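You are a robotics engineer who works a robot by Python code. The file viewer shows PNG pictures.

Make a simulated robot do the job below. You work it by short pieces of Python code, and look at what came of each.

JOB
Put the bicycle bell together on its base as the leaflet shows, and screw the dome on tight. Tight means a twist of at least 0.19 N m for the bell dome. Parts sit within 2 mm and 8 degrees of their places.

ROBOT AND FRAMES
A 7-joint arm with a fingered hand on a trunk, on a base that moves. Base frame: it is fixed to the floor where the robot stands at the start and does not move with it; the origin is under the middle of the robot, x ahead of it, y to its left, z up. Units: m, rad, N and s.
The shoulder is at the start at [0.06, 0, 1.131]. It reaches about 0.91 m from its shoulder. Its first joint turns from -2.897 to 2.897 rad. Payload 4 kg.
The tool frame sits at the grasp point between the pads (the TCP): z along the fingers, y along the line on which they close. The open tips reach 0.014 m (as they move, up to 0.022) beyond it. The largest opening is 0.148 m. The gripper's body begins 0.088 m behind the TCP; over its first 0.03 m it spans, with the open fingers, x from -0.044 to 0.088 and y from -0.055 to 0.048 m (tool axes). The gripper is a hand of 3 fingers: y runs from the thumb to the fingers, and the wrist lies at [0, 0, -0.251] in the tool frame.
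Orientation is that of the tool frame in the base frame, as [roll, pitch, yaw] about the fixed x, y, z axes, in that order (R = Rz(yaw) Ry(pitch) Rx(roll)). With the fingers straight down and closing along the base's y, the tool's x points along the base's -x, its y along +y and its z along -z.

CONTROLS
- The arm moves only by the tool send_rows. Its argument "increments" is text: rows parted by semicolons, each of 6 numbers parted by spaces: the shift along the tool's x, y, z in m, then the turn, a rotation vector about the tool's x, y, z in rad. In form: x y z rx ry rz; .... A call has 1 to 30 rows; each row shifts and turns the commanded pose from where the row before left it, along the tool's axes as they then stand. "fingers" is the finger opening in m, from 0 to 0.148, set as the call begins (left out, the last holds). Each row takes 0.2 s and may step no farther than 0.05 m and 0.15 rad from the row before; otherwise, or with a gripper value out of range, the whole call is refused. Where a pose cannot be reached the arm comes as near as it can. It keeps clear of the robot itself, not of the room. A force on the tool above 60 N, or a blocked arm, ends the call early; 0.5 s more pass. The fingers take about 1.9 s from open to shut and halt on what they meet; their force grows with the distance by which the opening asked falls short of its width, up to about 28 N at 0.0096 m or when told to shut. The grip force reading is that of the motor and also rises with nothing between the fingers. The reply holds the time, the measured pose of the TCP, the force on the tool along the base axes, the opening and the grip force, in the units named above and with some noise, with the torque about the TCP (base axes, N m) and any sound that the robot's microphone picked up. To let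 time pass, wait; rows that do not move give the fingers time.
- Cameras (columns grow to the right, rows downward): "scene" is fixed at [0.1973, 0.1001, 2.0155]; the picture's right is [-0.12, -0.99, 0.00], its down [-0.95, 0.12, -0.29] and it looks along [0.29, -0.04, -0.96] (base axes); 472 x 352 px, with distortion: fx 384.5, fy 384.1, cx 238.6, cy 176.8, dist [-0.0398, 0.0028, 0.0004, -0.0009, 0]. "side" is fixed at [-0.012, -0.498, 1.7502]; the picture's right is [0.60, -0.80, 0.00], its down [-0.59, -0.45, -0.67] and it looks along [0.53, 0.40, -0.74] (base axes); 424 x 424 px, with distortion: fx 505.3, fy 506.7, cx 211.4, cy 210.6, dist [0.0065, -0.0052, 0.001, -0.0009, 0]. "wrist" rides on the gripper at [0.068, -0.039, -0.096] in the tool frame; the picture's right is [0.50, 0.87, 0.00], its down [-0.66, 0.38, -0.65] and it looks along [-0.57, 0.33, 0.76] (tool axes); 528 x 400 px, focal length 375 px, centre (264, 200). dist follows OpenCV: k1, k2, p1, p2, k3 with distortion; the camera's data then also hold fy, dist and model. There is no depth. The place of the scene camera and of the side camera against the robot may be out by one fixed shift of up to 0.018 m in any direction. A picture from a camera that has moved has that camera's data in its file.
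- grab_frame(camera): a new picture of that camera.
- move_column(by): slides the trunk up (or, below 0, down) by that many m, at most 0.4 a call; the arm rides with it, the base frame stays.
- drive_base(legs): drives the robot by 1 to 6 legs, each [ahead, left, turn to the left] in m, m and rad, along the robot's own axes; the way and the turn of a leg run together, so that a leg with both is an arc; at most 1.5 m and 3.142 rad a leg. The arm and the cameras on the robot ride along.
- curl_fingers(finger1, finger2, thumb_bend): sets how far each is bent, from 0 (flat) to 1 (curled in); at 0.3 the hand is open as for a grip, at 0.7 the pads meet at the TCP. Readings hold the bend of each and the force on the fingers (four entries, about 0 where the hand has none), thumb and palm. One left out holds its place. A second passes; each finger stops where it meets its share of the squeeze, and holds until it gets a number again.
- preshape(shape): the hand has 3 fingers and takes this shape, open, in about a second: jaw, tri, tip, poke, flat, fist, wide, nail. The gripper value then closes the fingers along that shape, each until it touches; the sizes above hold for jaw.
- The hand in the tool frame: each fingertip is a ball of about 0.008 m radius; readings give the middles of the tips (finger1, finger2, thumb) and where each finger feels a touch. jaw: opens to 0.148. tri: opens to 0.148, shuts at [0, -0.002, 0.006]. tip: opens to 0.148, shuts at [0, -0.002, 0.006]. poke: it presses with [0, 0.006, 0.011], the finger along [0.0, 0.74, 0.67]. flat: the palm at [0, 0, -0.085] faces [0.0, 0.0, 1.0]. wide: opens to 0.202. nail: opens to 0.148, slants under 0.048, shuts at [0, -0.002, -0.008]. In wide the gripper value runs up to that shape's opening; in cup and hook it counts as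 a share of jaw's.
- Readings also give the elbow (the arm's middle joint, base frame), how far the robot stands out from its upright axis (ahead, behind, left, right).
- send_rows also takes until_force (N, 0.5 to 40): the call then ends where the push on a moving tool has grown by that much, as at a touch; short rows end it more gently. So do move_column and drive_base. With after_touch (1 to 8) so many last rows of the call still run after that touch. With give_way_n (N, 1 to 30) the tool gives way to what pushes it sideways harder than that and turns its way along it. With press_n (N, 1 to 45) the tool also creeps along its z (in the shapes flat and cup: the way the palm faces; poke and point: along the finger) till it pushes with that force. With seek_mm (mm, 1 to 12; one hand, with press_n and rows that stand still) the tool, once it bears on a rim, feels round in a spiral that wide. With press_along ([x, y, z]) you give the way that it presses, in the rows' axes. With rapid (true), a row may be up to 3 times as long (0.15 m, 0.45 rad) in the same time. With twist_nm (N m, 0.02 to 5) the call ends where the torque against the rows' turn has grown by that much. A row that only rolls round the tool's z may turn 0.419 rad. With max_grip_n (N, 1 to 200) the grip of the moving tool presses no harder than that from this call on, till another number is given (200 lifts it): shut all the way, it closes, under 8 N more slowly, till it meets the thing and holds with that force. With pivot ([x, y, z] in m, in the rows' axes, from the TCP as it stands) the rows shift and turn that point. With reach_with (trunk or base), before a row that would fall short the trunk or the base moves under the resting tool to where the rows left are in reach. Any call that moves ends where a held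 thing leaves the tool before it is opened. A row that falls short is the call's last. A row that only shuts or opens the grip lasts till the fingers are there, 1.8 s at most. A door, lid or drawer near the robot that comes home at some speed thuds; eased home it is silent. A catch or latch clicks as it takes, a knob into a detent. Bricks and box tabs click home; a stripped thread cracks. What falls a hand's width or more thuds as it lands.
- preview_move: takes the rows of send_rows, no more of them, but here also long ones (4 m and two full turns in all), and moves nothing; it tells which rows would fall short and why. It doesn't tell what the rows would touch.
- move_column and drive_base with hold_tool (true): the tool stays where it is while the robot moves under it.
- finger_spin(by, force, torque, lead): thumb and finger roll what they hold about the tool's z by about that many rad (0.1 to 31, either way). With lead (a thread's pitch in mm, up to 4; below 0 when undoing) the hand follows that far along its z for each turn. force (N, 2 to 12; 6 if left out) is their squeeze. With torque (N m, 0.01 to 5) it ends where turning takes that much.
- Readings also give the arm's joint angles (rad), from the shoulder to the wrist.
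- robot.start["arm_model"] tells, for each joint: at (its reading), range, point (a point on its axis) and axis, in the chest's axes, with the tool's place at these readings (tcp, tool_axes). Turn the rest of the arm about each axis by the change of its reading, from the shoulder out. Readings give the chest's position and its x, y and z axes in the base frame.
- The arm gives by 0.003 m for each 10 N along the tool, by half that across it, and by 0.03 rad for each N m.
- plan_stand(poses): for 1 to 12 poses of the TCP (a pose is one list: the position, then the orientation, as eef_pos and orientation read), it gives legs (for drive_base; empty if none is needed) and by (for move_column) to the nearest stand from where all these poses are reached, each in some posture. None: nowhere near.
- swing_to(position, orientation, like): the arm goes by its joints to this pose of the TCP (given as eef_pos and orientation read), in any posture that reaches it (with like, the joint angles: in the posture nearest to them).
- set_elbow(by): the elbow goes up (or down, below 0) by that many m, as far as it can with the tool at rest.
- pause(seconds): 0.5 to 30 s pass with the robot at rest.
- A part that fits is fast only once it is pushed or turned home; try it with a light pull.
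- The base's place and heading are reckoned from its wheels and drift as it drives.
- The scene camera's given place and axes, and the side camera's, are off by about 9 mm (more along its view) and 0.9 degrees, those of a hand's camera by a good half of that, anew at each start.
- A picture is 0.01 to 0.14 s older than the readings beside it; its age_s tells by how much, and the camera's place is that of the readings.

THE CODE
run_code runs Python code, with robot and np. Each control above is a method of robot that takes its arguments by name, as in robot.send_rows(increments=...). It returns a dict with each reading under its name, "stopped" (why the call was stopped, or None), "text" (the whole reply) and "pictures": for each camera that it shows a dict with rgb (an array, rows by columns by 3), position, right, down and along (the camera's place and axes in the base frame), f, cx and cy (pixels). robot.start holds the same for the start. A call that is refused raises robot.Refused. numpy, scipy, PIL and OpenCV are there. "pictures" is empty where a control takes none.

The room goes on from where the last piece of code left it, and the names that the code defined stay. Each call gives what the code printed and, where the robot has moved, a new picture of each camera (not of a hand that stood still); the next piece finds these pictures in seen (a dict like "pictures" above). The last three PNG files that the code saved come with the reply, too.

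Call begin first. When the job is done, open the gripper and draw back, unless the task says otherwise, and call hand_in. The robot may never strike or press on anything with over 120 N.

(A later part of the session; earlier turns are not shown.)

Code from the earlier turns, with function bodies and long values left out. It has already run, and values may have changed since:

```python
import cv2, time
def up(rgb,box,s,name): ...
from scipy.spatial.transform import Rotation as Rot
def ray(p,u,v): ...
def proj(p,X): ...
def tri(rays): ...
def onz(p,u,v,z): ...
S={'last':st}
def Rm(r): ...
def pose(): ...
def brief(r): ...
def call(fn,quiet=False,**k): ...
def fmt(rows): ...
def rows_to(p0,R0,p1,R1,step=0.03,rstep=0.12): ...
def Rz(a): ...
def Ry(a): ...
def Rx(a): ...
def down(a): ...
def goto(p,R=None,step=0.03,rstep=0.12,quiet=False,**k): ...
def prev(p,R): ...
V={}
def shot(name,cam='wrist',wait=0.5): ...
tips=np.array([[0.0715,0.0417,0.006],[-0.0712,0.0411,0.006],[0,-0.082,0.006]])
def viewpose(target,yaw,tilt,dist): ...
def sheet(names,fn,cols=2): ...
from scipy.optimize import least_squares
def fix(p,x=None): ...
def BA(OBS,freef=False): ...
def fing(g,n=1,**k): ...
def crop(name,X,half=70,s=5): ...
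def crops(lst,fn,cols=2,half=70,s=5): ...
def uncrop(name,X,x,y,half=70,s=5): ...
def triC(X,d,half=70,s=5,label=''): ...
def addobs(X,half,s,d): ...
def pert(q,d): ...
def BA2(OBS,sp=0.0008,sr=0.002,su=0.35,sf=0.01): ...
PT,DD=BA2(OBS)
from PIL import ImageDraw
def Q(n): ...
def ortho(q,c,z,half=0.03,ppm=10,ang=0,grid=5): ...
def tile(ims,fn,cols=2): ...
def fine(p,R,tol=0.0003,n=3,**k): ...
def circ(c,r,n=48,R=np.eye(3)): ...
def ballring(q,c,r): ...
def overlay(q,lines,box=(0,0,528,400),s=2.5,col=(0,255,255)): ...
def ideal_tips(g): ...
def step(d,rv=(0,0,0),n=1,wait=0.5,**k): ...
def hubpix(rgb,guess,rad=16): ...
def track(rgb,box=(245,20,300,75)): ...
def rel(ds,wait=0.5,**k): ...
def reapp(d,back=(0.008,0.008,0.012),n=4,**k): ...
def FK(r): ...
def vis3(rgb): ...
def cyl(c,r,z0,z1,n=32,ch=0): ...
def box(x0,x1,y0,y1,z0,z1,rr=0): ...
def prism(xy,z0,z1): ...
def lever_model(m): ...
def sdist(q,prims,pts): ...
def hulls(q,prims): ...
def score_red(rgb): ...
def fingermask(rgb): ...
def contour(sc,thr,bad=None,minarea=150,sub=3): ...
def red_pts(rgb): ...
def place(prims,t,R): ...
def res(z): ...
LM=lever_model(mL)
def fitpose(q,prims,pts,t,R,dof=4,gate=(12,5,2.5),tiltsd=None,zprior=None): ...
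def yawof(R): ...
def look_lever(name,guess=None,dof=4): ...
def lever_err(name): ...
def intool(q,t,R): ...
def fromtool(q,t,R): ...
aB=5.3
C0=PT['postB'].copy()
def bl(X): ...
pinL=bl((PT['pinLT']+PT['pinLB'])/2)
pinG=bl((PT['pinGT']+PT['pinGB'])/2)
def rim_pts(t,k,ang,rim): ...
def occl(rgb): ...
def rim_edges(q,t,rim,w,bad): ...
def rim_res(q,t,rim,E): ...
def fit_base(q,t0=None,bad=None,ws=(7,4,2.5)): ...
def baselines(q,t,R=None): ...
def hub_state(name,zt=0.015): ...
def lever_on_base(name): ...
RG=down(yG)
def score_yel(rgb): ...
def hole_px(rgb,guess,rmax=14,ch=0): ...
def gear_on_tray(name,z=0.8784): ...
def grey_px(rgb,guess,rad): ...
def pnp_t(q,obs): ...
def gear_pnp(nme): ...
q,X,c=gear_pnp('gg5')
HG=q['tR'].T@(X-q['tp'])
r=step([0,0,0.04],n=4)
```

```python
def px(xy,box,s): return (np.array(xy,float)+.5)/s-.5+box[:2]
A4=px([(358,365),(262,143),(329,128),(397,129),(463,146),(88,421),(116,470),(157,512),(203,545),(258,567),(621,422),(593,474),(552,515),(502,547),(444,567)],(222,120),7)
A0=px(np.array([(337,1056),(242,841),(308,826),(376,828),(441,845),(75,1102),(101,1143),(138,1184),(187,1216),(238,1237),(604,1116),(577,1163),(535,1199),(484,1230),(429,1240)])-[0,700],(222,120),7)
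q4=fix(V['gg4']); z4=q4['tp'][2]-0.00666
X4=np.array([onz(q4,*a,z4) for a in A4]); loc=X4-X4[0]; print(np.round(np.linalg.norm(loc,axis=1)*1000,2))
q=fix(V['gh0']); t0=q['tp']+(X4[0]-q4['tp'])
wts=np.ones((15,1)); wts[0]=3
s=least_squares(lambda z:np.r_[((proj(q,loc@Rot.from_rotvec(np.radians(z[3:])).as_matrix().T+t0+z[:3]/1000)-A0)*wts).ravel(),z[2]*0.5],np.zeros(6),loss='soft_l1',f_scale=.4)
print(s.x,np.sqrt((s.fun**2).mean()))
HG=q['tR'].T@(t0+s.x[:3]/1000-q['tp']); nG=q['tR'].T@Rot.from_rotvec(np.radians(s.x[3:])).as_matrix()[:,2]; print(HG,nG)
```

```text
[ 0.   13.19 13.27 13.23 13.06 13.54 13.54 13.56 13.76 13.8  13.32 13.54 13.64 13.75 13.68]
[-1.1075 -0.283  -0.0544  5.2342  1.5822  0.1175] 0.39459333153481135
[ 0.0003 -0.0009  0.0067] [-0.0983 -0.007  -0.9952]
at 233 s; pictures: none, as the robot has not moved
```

```python
def level(R,n):
    a=R@n; ax=np.cross(a,[0,0,1.]); return Rot.from_rotvec(ax/np.linalg.norm(ax)*np.arcsin(np.linalg.norm(ax))).as_matrix()@R
nG2=nG*[0.85,0.85,1]; nG2/=np.linalg.norm(nG2)
RGb=level(RG,nG2)
pinGw=C0+Rz(aB)@[pinG[0],pinG[1],0]
tg=pinGw+[0,0,0.0093+0.036]-RGb@HG; print(tg)
goto(pose()[0]*[1,1,0]+[0,0,1.0]); goto([tg[0],tg[1],1.0],RGb,step=0.02); goto(tg,RGb,step=0.008)
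def gear_state(name,show=True):
    shot(name); q=fix(V[name]); tb,e,E=fit_base(q)
    c,ax=hole_px(q['rgb'],(269.6,170.5)); o,dv=ray(q,*c); zo=(q['tR'].T@(o-q['tp']))[2]
    top=o+dv*(HG[2]-zo)/(q['tR'].T@dv)[2]; bot=top-0.0093*(q['tR']@nG2)
    pin=tb+Rz(aB)@[pinG[0],pinG[1],0]; err=bot-pin
    print(name,'px',c,np.round(ax,1),'bottom-pinbase',np.round(err*1000,2),'base off',np.round((tb-C0)*1000,1),round(e,2),len(E),'F',S['last'].get('mean force'),S['last']['finger forces'])
    if show:
        im=overlay(q,baselines(q,tb)+[(h,(255,255,0)) for h in hulls(q,place(LM,tb+Rz(aB)@[pinL[0],pinL[1],0],Rz(aB-1.9)))],(110,60,430,360),4); d=ImageDraw.Draw(im)
        for x in (E[:,2:4]+.5-(110,60))*4: d.ellipse([x[0]-1,x[1]-1,x[0]+1,x[1]+1],fill=(255,0,255))
        im.save('a.png')
    return err,q,tb
err,q,tb=gear_state('gi0')
```

```text
[ 0.5978 -0.275   0.983 ]
t 233.9 pos [ 0.4445 -0.1638  0.9978] ori [-3.141  0.004  1.892] F [-0.3, -0.1, 0.7] T [0.0, 0.03, -0.01] gap 0.0233 grip 6.6 stop None
t 235.0 pos [ 0.4731 -0.1833  0.9988] ori [-3.134  0.014  1.893] F [-0.2, 0.0, -0.1] T [0.04, 0.03, 0.01] gap 0.0082 grip 0.0 stop stopped in row 4: the held thing left the tool; the commanded pose is now the measured one
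t 239.5 pos [ 0.5959 -0.2765  0.9821] ori [-3.135  0.078  1.892] F [-0.5, 0.0, 0.7] T [0.04, 0.01, -0.01] gap 0.0 grip 6.8 stop None
gi0 px [278.5601 163.7388] [10.5 23. ] bottom-pinbase [-1.92  1.54 35.62] base off [-0.3  1.2  0.6] 0.28 73 F [0.02, -0.11, -0.26] [0.0, 0.0, 0.0, 0.1, 0.0, 0.1]
at 240 s; pictures: scene, wrist, side, a.png
```

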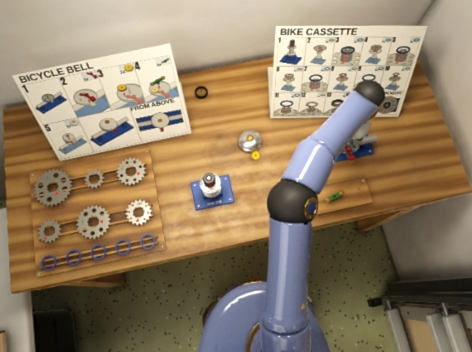

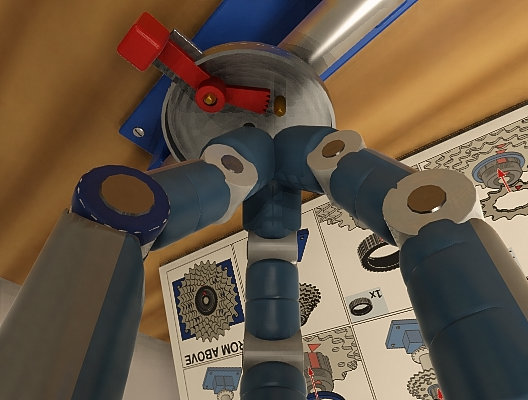

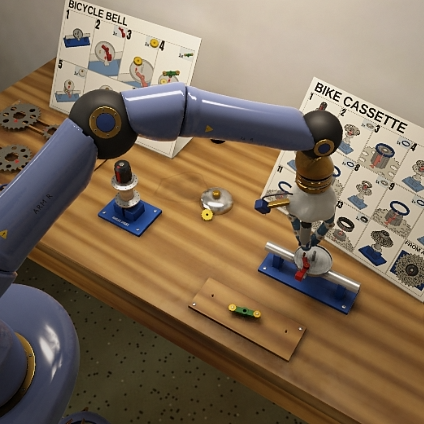

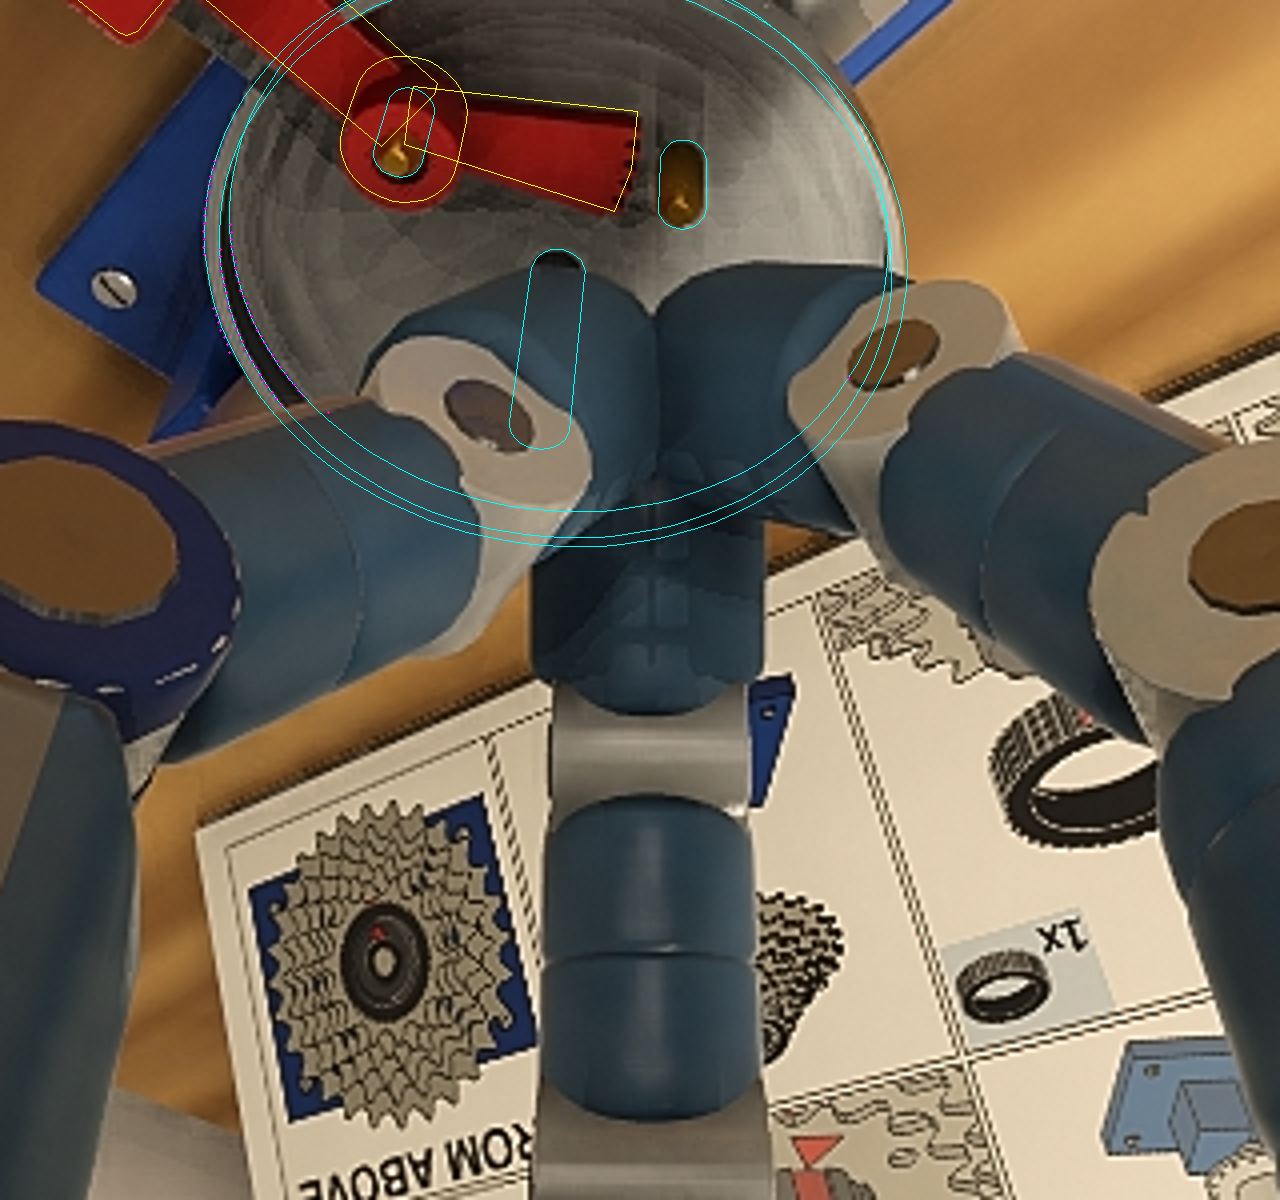

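```python
class Halt(Exception): pass
def go(p,R=None,**k):
    r=goto(p,R,**k)
    if r['stopped']: raise Halt(r['stopped'])
    return r
print(tri([ray(seen['scene'],255.5,155.5),ray(seen['side'],208,214)]), tri([ray(seen['scene'],249.5,138),ray(seen['side'],216.2,193.5)]))
go(pose()[0]*[1,1,0]+[0,0,1.03],fingers=0.09)
GD=np.array([0.635,-0.015,0.87])
tp,R=viewpose(GD,-60,10,0.23); print(tp)
go([0.58,-0.08,1.03],R); go(tp,R); shot('d1')
tp,R=viewpose(GD,0,-10,0.22); print(tp)
go(tp+[0,0,0.02],R); shot('d2')
tile([overlay(fix(V[n]),[],(144,60,384,300),3) for n in ['d1','d2']],'a.png',2)
```

```text
(array([ 0.6153, -0.0081,  0.8473]), [0.004784405522598551, 0.0047844055225984596]) (array([0.6687, 0.0056, 0.8659]), [0.0029027569972403795, 0.002902756997240635])
t 240.8 pos [ 0.5972 -0.2747  1.0321] ori [-3.136  0.078  1.892] F [0.3, 1.0, -0.2] T [-0.01, 0.01, 0.03] gap 0.0857 grip 0.0 stop None
[0.5857 0.0136 0.9598]
t 242.7 pos [ 0.5798 -0.078   1.0272] ori [-3.048 -0.143  2.084] F [0.9, -0.2, 0.5] T [0.0, -0.01, 0.0] gap 0.0897 grip 0.0 stop None
t 243.9 pos [0.5864 0.0126 0.9626] ori [-3.055 -0.151  2.085] F [0.6, 0.0, -0.5] T [0.0, -0.01, 0.02] gap 0.0897 grip 0.1 stop None
[ 0.5687 -0.0531  0.9286]
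t 246.9 pos [ 0.5668 -0.0538  0.9464] ori [3.054 0.154 3.137] F [-0.1, 0.2, -0.4] T [-0.04, -0.05, -0.02] gap 0.0897 grip 0.0 stop None
at 247 s; pictures: scene, wrist, side, a.png
```

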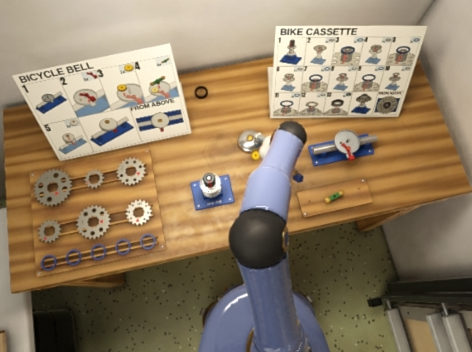

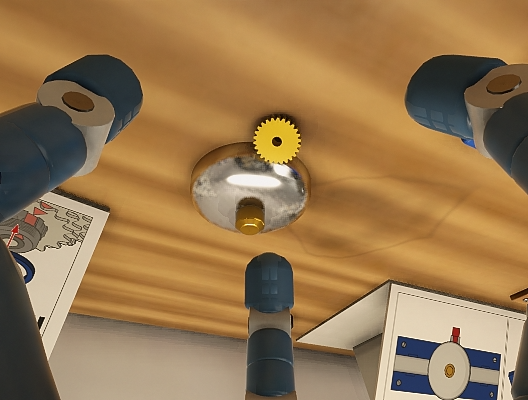

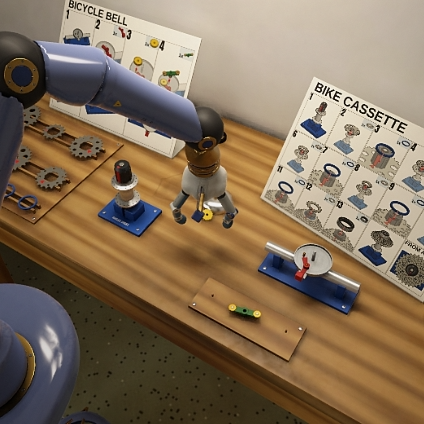

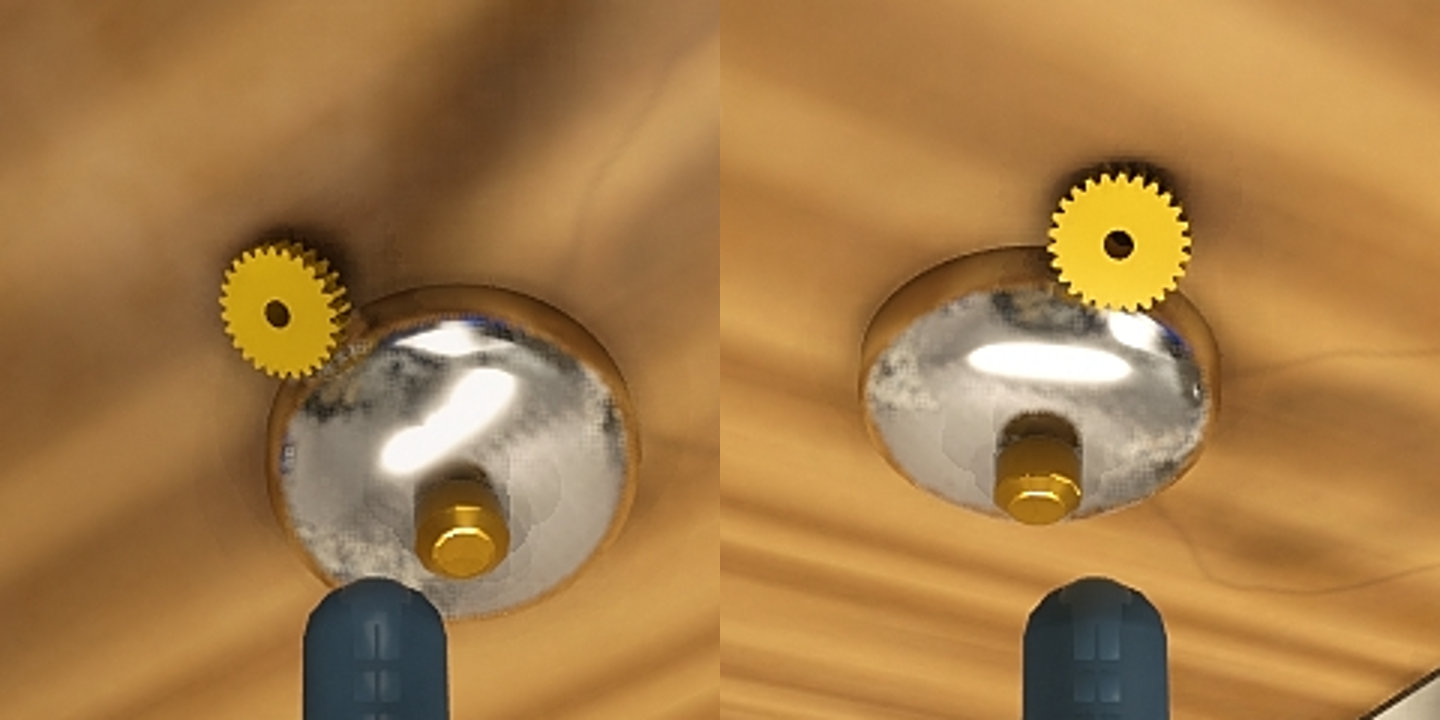

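```python
DK=np.array([0.668,0.0,0.88])
for nm,(y,t,d) in {'d3':(-100,0,0.215),'d4':(-45,-22,0.24)}.items():
    tp,R=viewpose(DK,y,t,d); tt=tp+(tips*[0.65,0.65,1])@R.T; print(tp,tt[:,2].min())
    go(pose()[0]*[1,1,0]+[0,0,0.98],quiet=True); go(tp*[1,1,0]+[0,0,0.98],R,quiet=True); go(tp,R); shot(nm)
tile([overlay(fix(V[n]),[],(144,60,384,300),3) for n in ['d1','d2','d3','d4']],'a.png',2)
```

```text
[0.647  0.0582 0.9472] 0.9412231904555343
t 252.4 pos [0.6484 0.0585 0.947 ] ori [-3.141 -0.002  1.4  ] F [0.2, -0.1, -0.3] T [-0.02, 0.01, -0.01] gap 0.0897 grip 0.1 stop None
[0.5668 0.0273 0.9305] 0.9149719162591987
t 256.7 pos [0.5644 0.0262 0.9299] ori [2.942 0.328 2.319] F [1.0, 0.0, -0.7] T [-0.01, 0.01, -0.02] gap 0.0897 grip 0.0 stop None
at 257 s; pictures: scene, wrist, side, a.png
```

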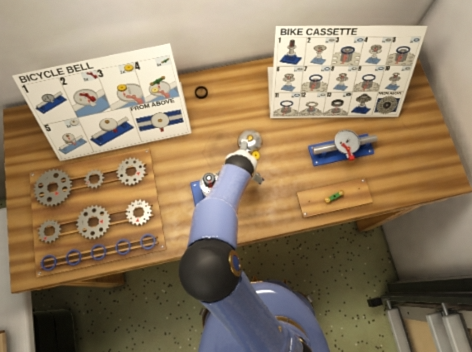

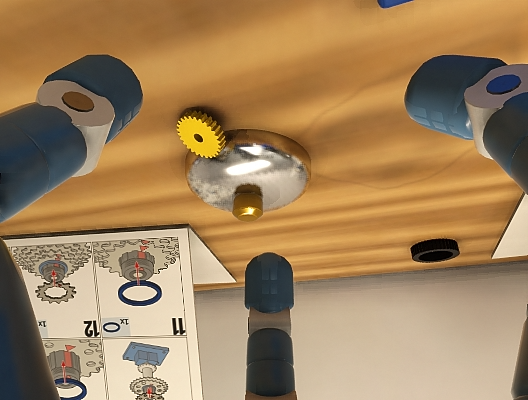

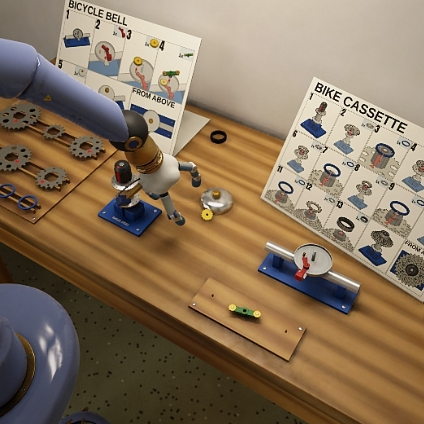

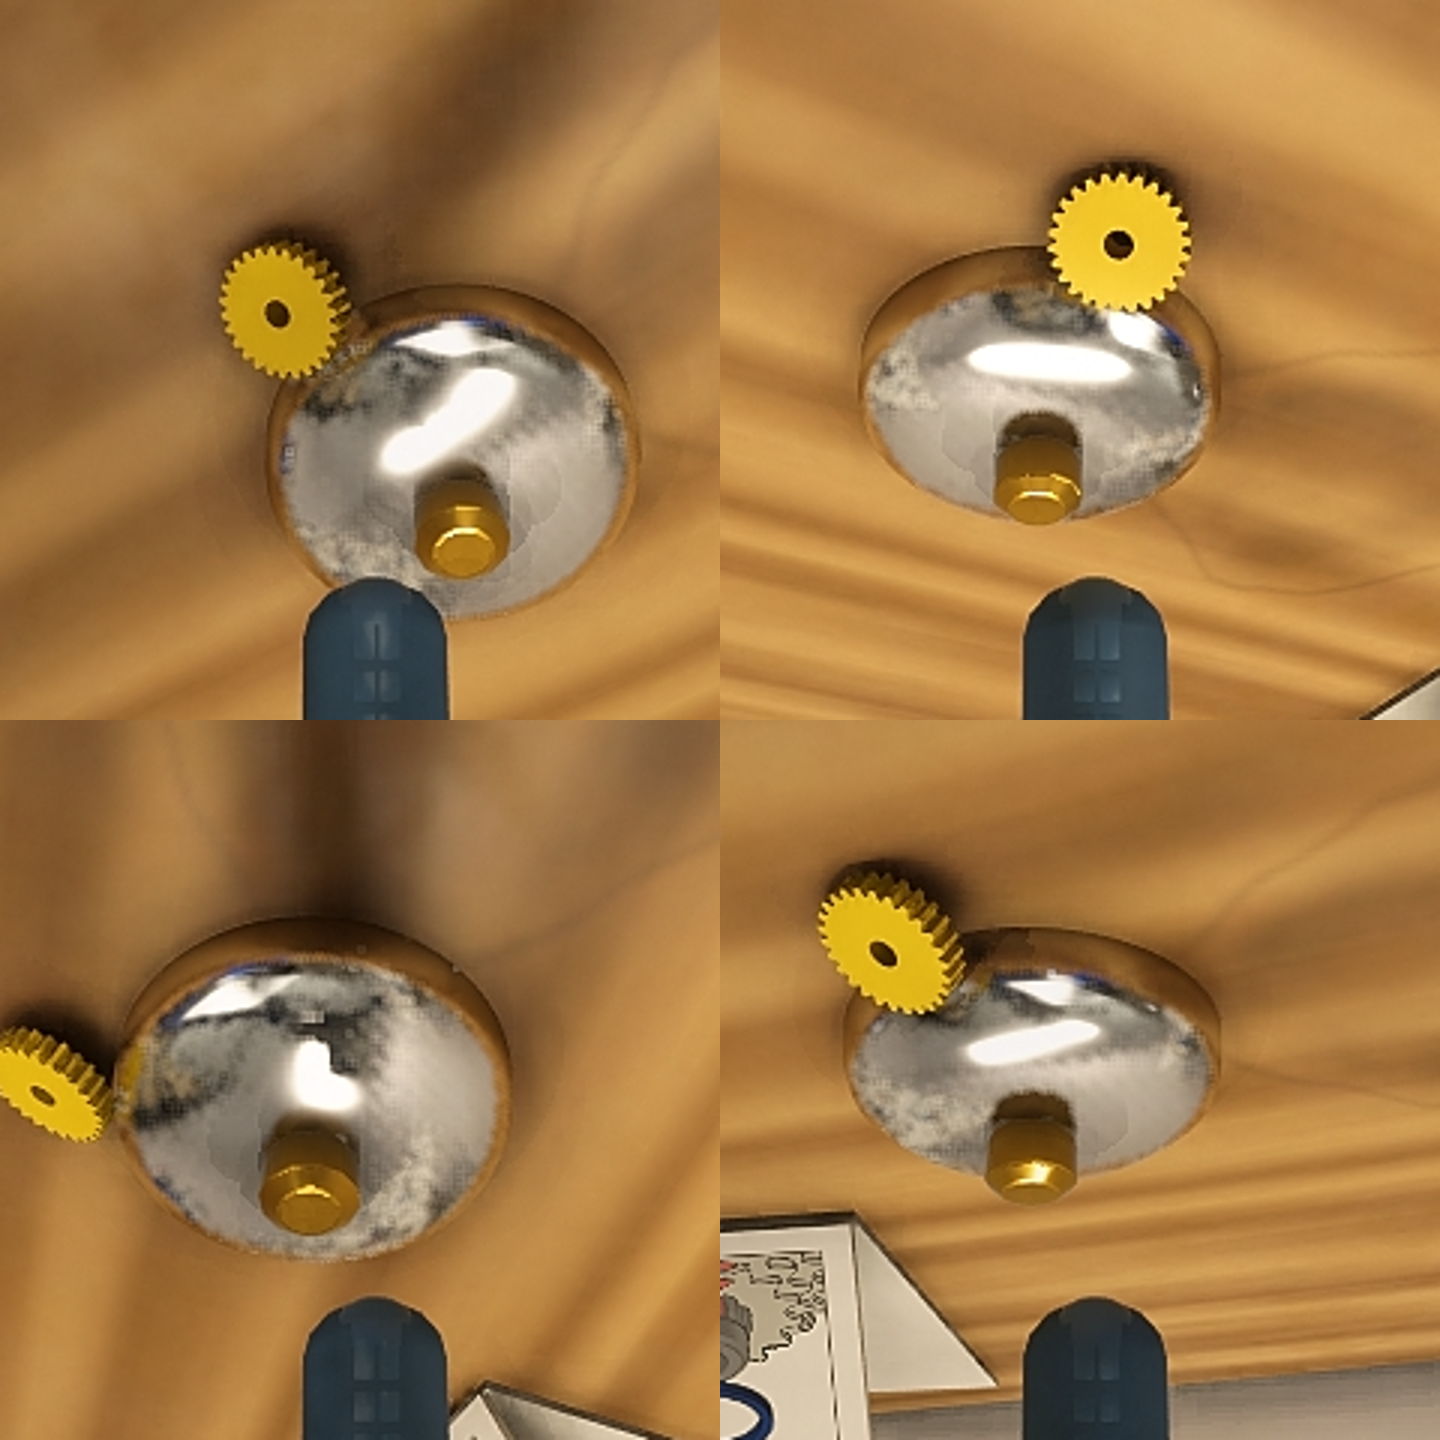

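```python
dn=['d1','d2','d3','d4']
def triB(d,box=(144,60),s=3,W=720,label=''):
    Y,e=tri([ray(fix(V[n]),*px(np.array(xy)%W,box,s)) for n,xy in d.items()]); print(label,Y,np.round(np.array(e)*1000,1)); return Y
KT=triB(dict(zip(dn,[(463,549),(1038,508),(309,1210),(1031,1188)])),label='knob top')
GH=triB(dict(zip(dn,[(277,314),(1119,244),(42,1095),(883,953)])),label='gear hole')
def face_pts(rgb,c):
    a=rgb.astype(float); m=((a[...,0]>195)&(a[...,1]>0.76*a[...,0])&(a[...,2]<0.35*a[...,0])).astype(np.uint8)
    m=cv2.morphologyEx(m,cv2.MORPH_OPEN,np.ones((2,2)))
    n,lab,stt,cen=cv2.connectedComponentsWithStats(m); k=1+np.argmin(np.linalg.norm(cen[1:]-c,axis=1)-np.sqrt(stt[1:,4]))
    ys,xs=np.where(lab==k); return cv2.convexHull(np.stack([xs,ys],1).astype(np.float32))[:,0]-0.5
FP={n:face_pts(V[n]['rgb'],proj(fix(V[n]),GH)[0]) for n in dn}
def res(z):
    R=Rz(z[0])@Ry(z[1]); out=[]
    for i,n in enumerate(dn): out.append(sdist(fix(V[n]),[circ(GH,z[2]/1000,48,R)],FP[n]+z[3+2*i:5+2*i]))
    return np.concatenate(out)
s=least_squares(res,np.r_[200,50,13,np.zeros(8)],loss='soft_l1'); print(s.x,np.sqrt((s.fun**2).mean()))
ims=[]
for n in dn:
    q=fix(V[n]); ims.append(overlay(q,[circ(KT-[0,0,0.040],0.040),circ(KT-[0,0,0.030],0.040),circ(KT,0.006),circ(KT-[0,0,0.004],0.0095),circ(KT-[0,0,0.014],0.0095)],(144,60,384,300),3))
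tile(ims,'a.png')
```

```text
knob top [ 0.6606 -0.0113  0.896 ] [0.9 0.8 0.6 0.9]
gear hole [ 0.6092 -0.0231  0.8716] [0.7 0.3 0.3 0.6]
[223.6528  26.6758  12.2978   0.2494  -0.377   -1.0076  -0.8738  -0.728   -0.6332  -1.6419   0.0882] 0.35353801878583224
at 257 s; pictures: a.png
```

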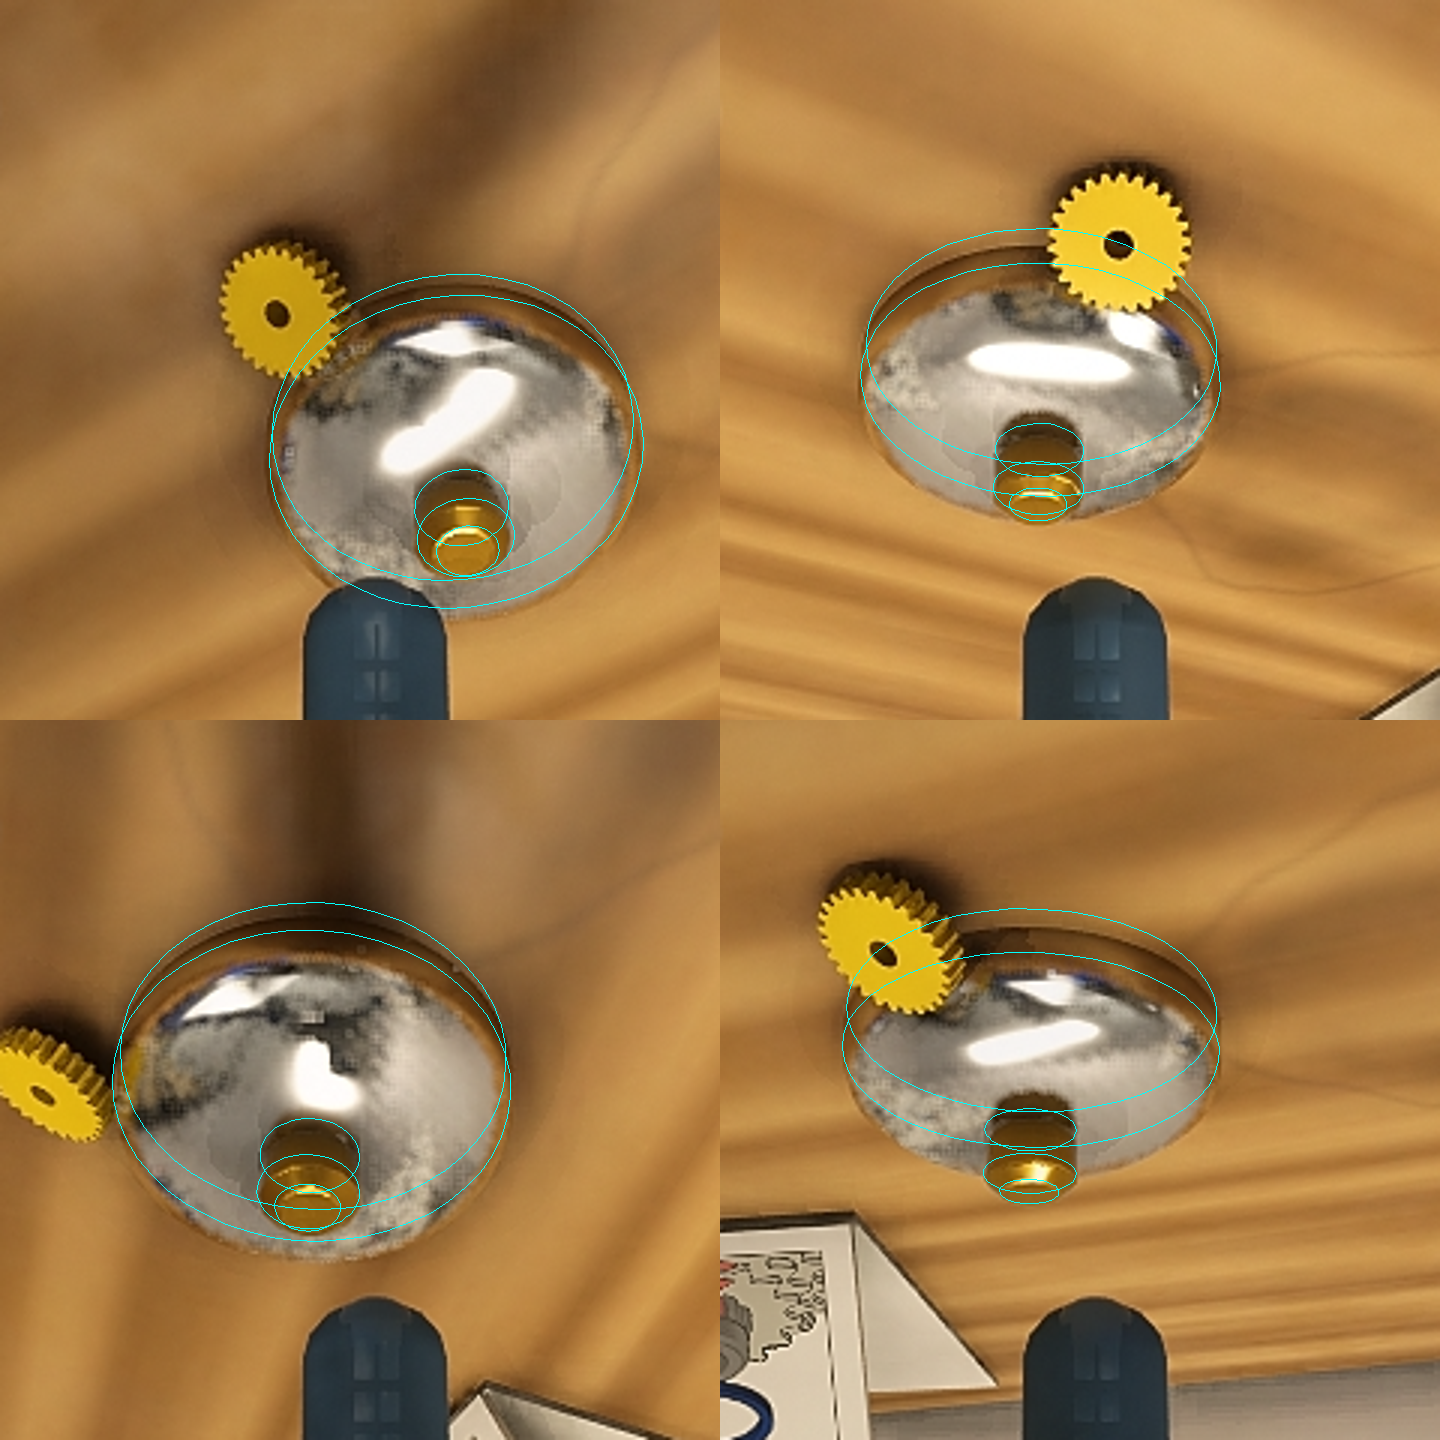

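```python
RDm=down(-30)
go(pose()[0]*[1,1,0]+[0,0,0.97],quiet=True); go([KT[0],KT[1],0.96],RDm,fingers=0.04); go(KT+[0,0,0.02],RDm,step=0.01)
shot('dg0'); print(S['last']['joint angles'])
q=fix(V['dg0'])
def domelines(K): return [circ(K-[0,0,0.0355],0.040,72),circ(K,0.006),circ(K-[0,0,0.004],0.0092),circ(K-[0,0,0.014],0.0092)]
overlay(q,domelines(KT),(130,20,410,290),4).save('a.png')
```

```text
t 259.2 pos [ 0.6594 -0.0111  0.9591] ori [-3.139  0.001  2.622] F [0.2, -0.3, 0.2] T [-0.02, 0.01, 0.01] gap 0.0442 grip 0.4 stop None
t 260.6 pos [ 0.662  -0.0119  0.9175] ori [-3.141  0.004  2.619] F [0.0, -0.1, 0.5] T [-0.01, 0.01, -0.02] gap 0.0382 grip 0.0 stop None
[-0.298, 1.073, -0.661, 1.086, 0.623, 1.166, -1.381]
at 261 s; pictures: scene, wrist, side, a.png
```

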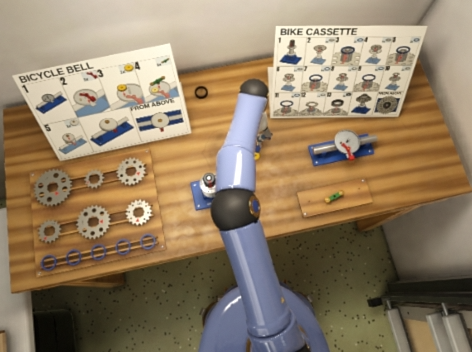

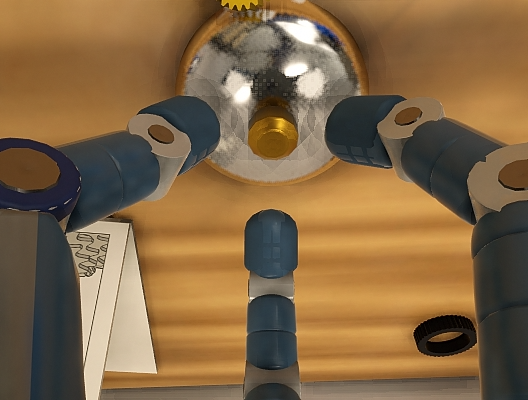

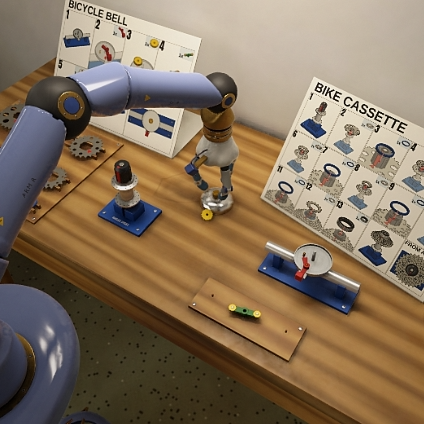

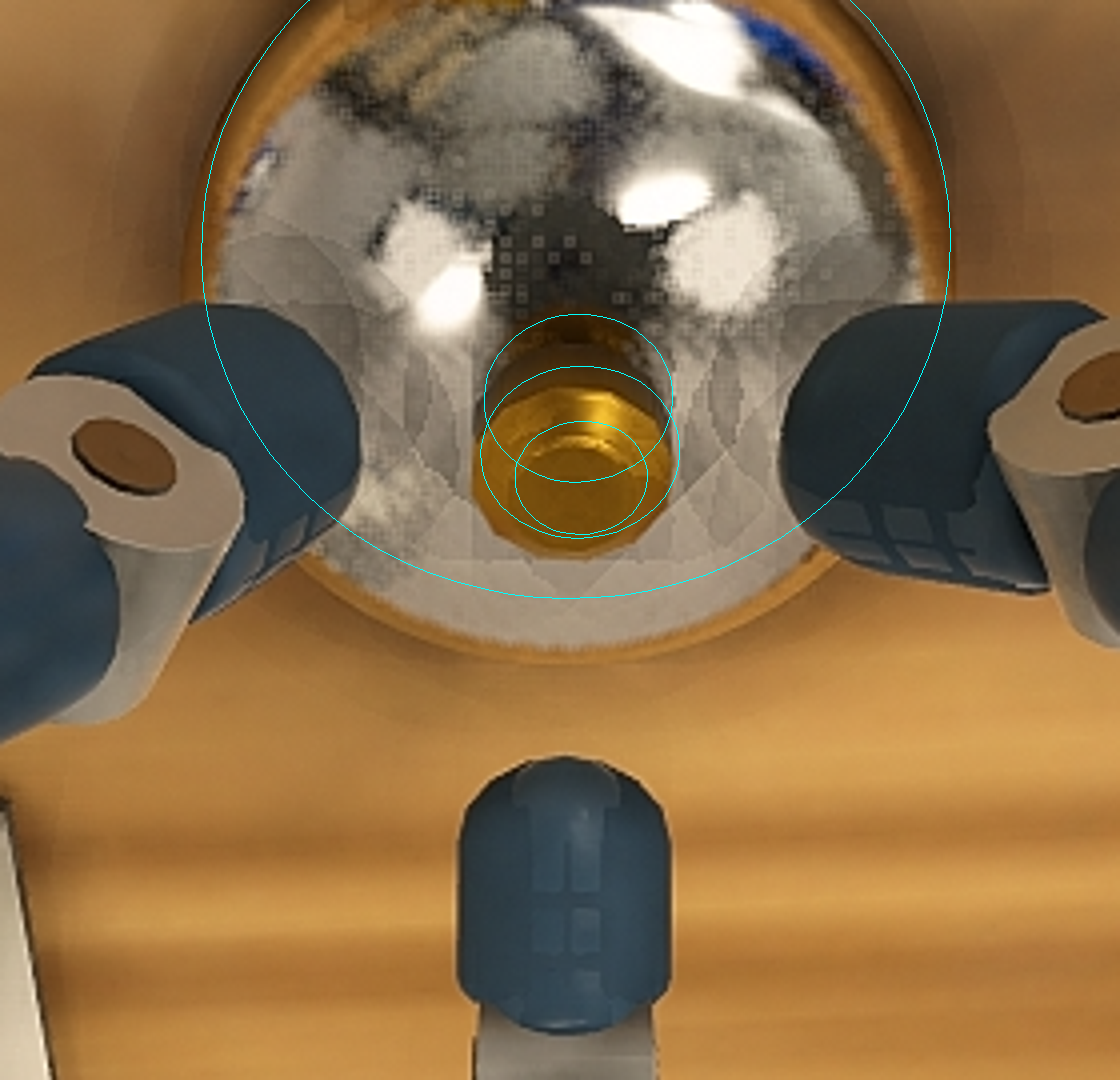

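```python
X=onz(q,*px((572,492),(130,20),4),KT[2]); d=X-q['tp']; print(d)
step([d[0],d[1],-0.012],n=4,fingers=0.026)
r=step([0,0,-0.014],n=14,until_force=2); brief(r); print(S['last']['mean force'],S['last']['finger forces'],S['last'].get('touch'))
shot('dg1'); q=fix(V['dg1']); print(KT-q['tp'])
overlay(q,domelines(KT),(130,20,410,290),4).save('a.png')
```

```text
[-0.0013  0.0005 -0.0225]
t 265.8 pos [ 0.6614 -0.0108  0.8957] ori [-3.141  0.004  2.619] F [0.1, 0.3, 0.5] T [0.02, 0.0, 0.03] gap 0.025 grip 0.2 stop stopped in row 12: the force on the tool changed by as much as was asked; the commanded pose now lies on the row's line, as far along as the tool got
[0.33, 0.31, 0.91] [0.0, 0.6, 0.0, 0.0, 0.0, 0.1] [None, [-0.0178, 0.009, 0.015], None]
[-0.0002  0.0004 -0.0012]
at 267 s; pictures: scene, wrist, side, a.png
```

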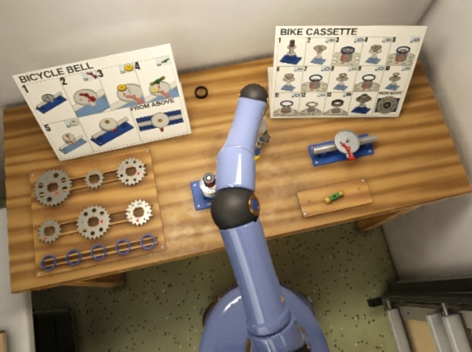

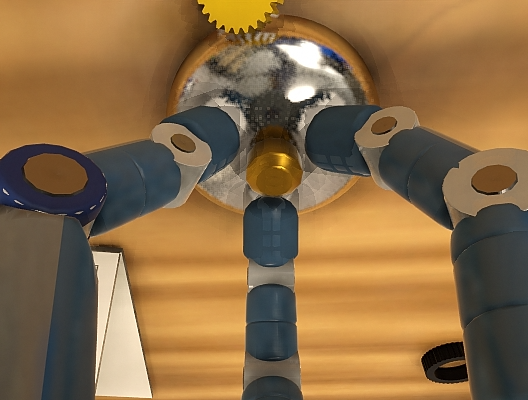

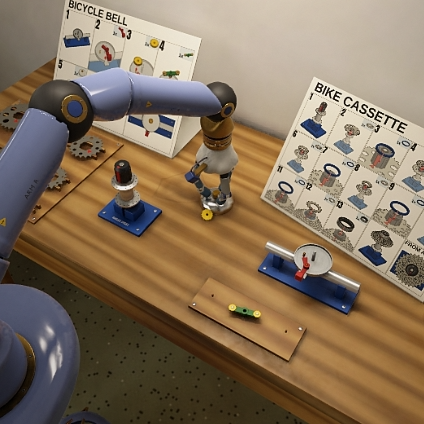

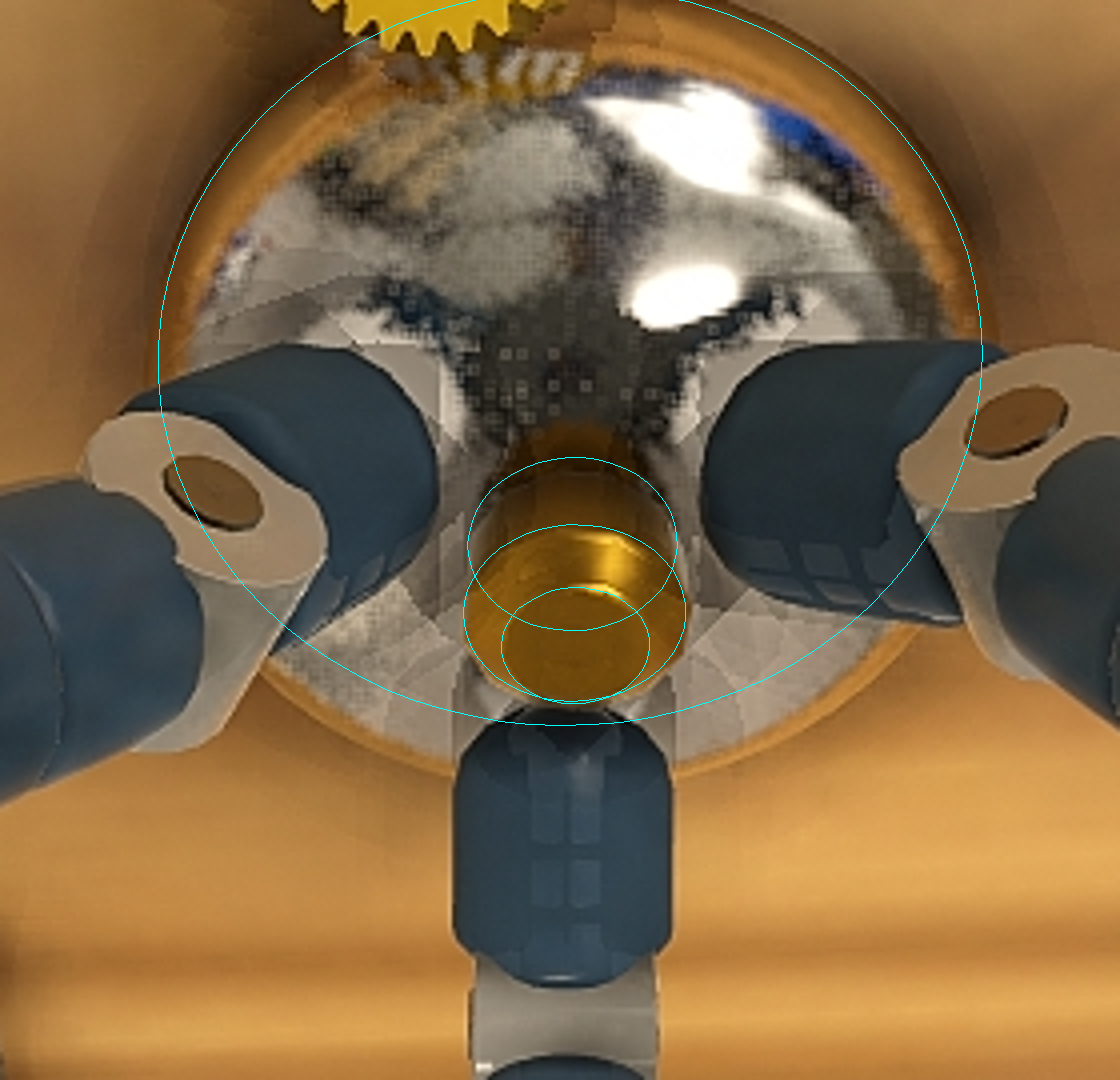

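```python
step([0,0,0.0008])
r=fing(0.0,6,max_grip_n=7); brief(r); print(r['finger forces'],r['fingertips'],r.get('touch'))
r=step([0.012*np.cos(.25),0.012*np.sin(.25),0],n=8); brief(r); print(S['last']['mean force'])
shot('dg2')
```

```text
t 269.8 pos [ 0.6614 -0.0111  0.8972] ori [-3.141  0.004  2.619] F [0.6, 0.4, 0.2] T [0.02, -0.02, 0.01] gap 0.0131 grip 7.0 stop None
[6.3, 8.1, 0.0, 0.1, 6.4, 0.0] [[0.0129, 0.007, 0.0067], [-0.0141, 0.0079, 0.0062], [0.0, -0.0141, 0.0058]] [[0.0089, 0.0041, 0.0067], [-0.0089, 0.0049, 0.0079], [0.0001, -0.0085, 0.0058]]
t 271.6 pos [ 0.6737 -0.0089  0.8966] ori [-3.141  0.004  2.619] F [-0.9, -0.7, 0.9] T [0.02, -0.01, -0.03] gap 0.013 grip 6.6 stop None
[-0.7, 0.09, 0.94]
at 273 s; pictures: scene, wrist, side
```

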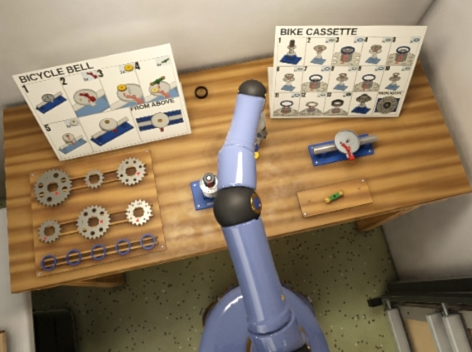

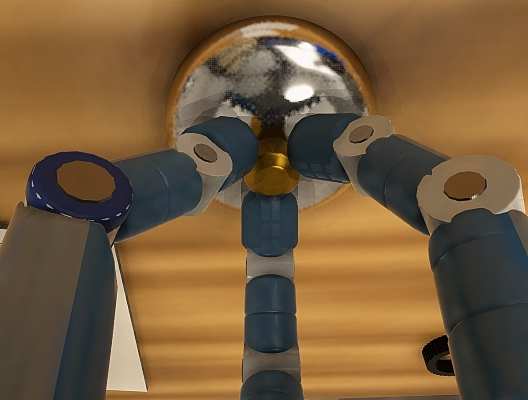

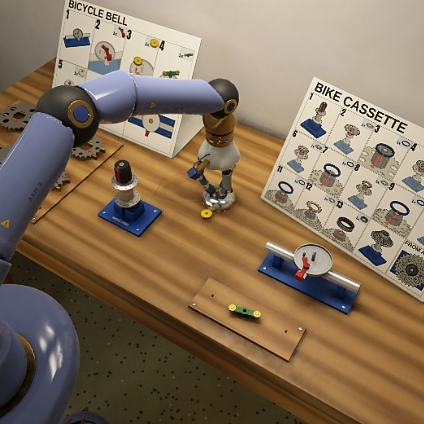

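```python
r=step([0,0,0.004],n=2); print(S['last']['mean force'])
shot('dg3',wait=0)
r=step([0.0,0.04,0],n=8); brief(r)
call('pause',seconds=10); print(S['last']['mean force'],S['last']['finger forces'],S['last'].get('touch'),S['last']['fingertips'])
shot('dg4',wait=0)
r=step([0,0,-0.008],n=8,until_force=2); brief(r)
fing(0.035,3); r=step([0,0,0.04],n=4); brief(r)
KT2=np.array(r['eef_pos'])*[1,1,0]+[0,0,KT[2]]
tile([overlay(fix(V[n]),[],(160,0,390,230),3) for n in ['dg3','dg4']],'a.png',2)
tp,R=viewpose([0.61,-0.023,0.87],-30,8,0.20); go(tp+[0,0,0.02],R,fingers=0.07); shot('e1')
```

```text
[0.43, -0.24, -0.89]
t 275.7 pos [0.6732 0.0313 0.9009] ori [-3.139  0.004  2.619] F [-1.1, -1.6, -0.7] T [-0.01, 0.01, 0.03] gap 0.0138 grip 7.2 stop None
t 286.2 pos [0.6733 0.0311 0.9009] ori [-3.141  0.004  2.619] F [0.2, 0.1, -0.9] T [0.02, 0.01, -0.02] gap 0.0137 grip 6.9 stop None
[0.01, -0.05, -0.59] [6.3, 6.9, 0.0, 0.0, 7.3, 0.0] [[0.0074, 0.0041, 0.0074], [-0.0092, 0.0049, 0.0058], [-0.0008, -0.0096, 0.0061]] [[0.0129, 0.007, 0.0067], [-0.0148, 0.007, 0.0062], [0.0, -0.0141, 0.0058]]
t 287.9 pos [0.6727 0.0309 0.8971] ori [-3.141  0.004  2.619] F [-0.9, -0.2, 1.4] T [-0.01, 0.04, 0.02] gap 0.0139 grip 6.6 stop stopped in row 6: the force on the tool changed by as much as was asked; the commanded pose now lies on the row's line, as far along as the tool got
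t 291.3 pos [0.6725 0.0302 0.937 ] ori [-3.141  0.004  2.621] F [0.1, 0.0, -1.0] T [0.02, -0.02, 0.01] gap 0.0339 grip 0.1 stop None
t 293.1 pos [ 0.5667 -0.0222  0.9526] ori [-3.075 -0.123  2.614] F [0.7, 0.6, -0.9] T [0.0, 0.02, -0.02] gap 0.069 grip 0.0 stop None
at 294 s; pictures: scene, wrist, side, a.png
```

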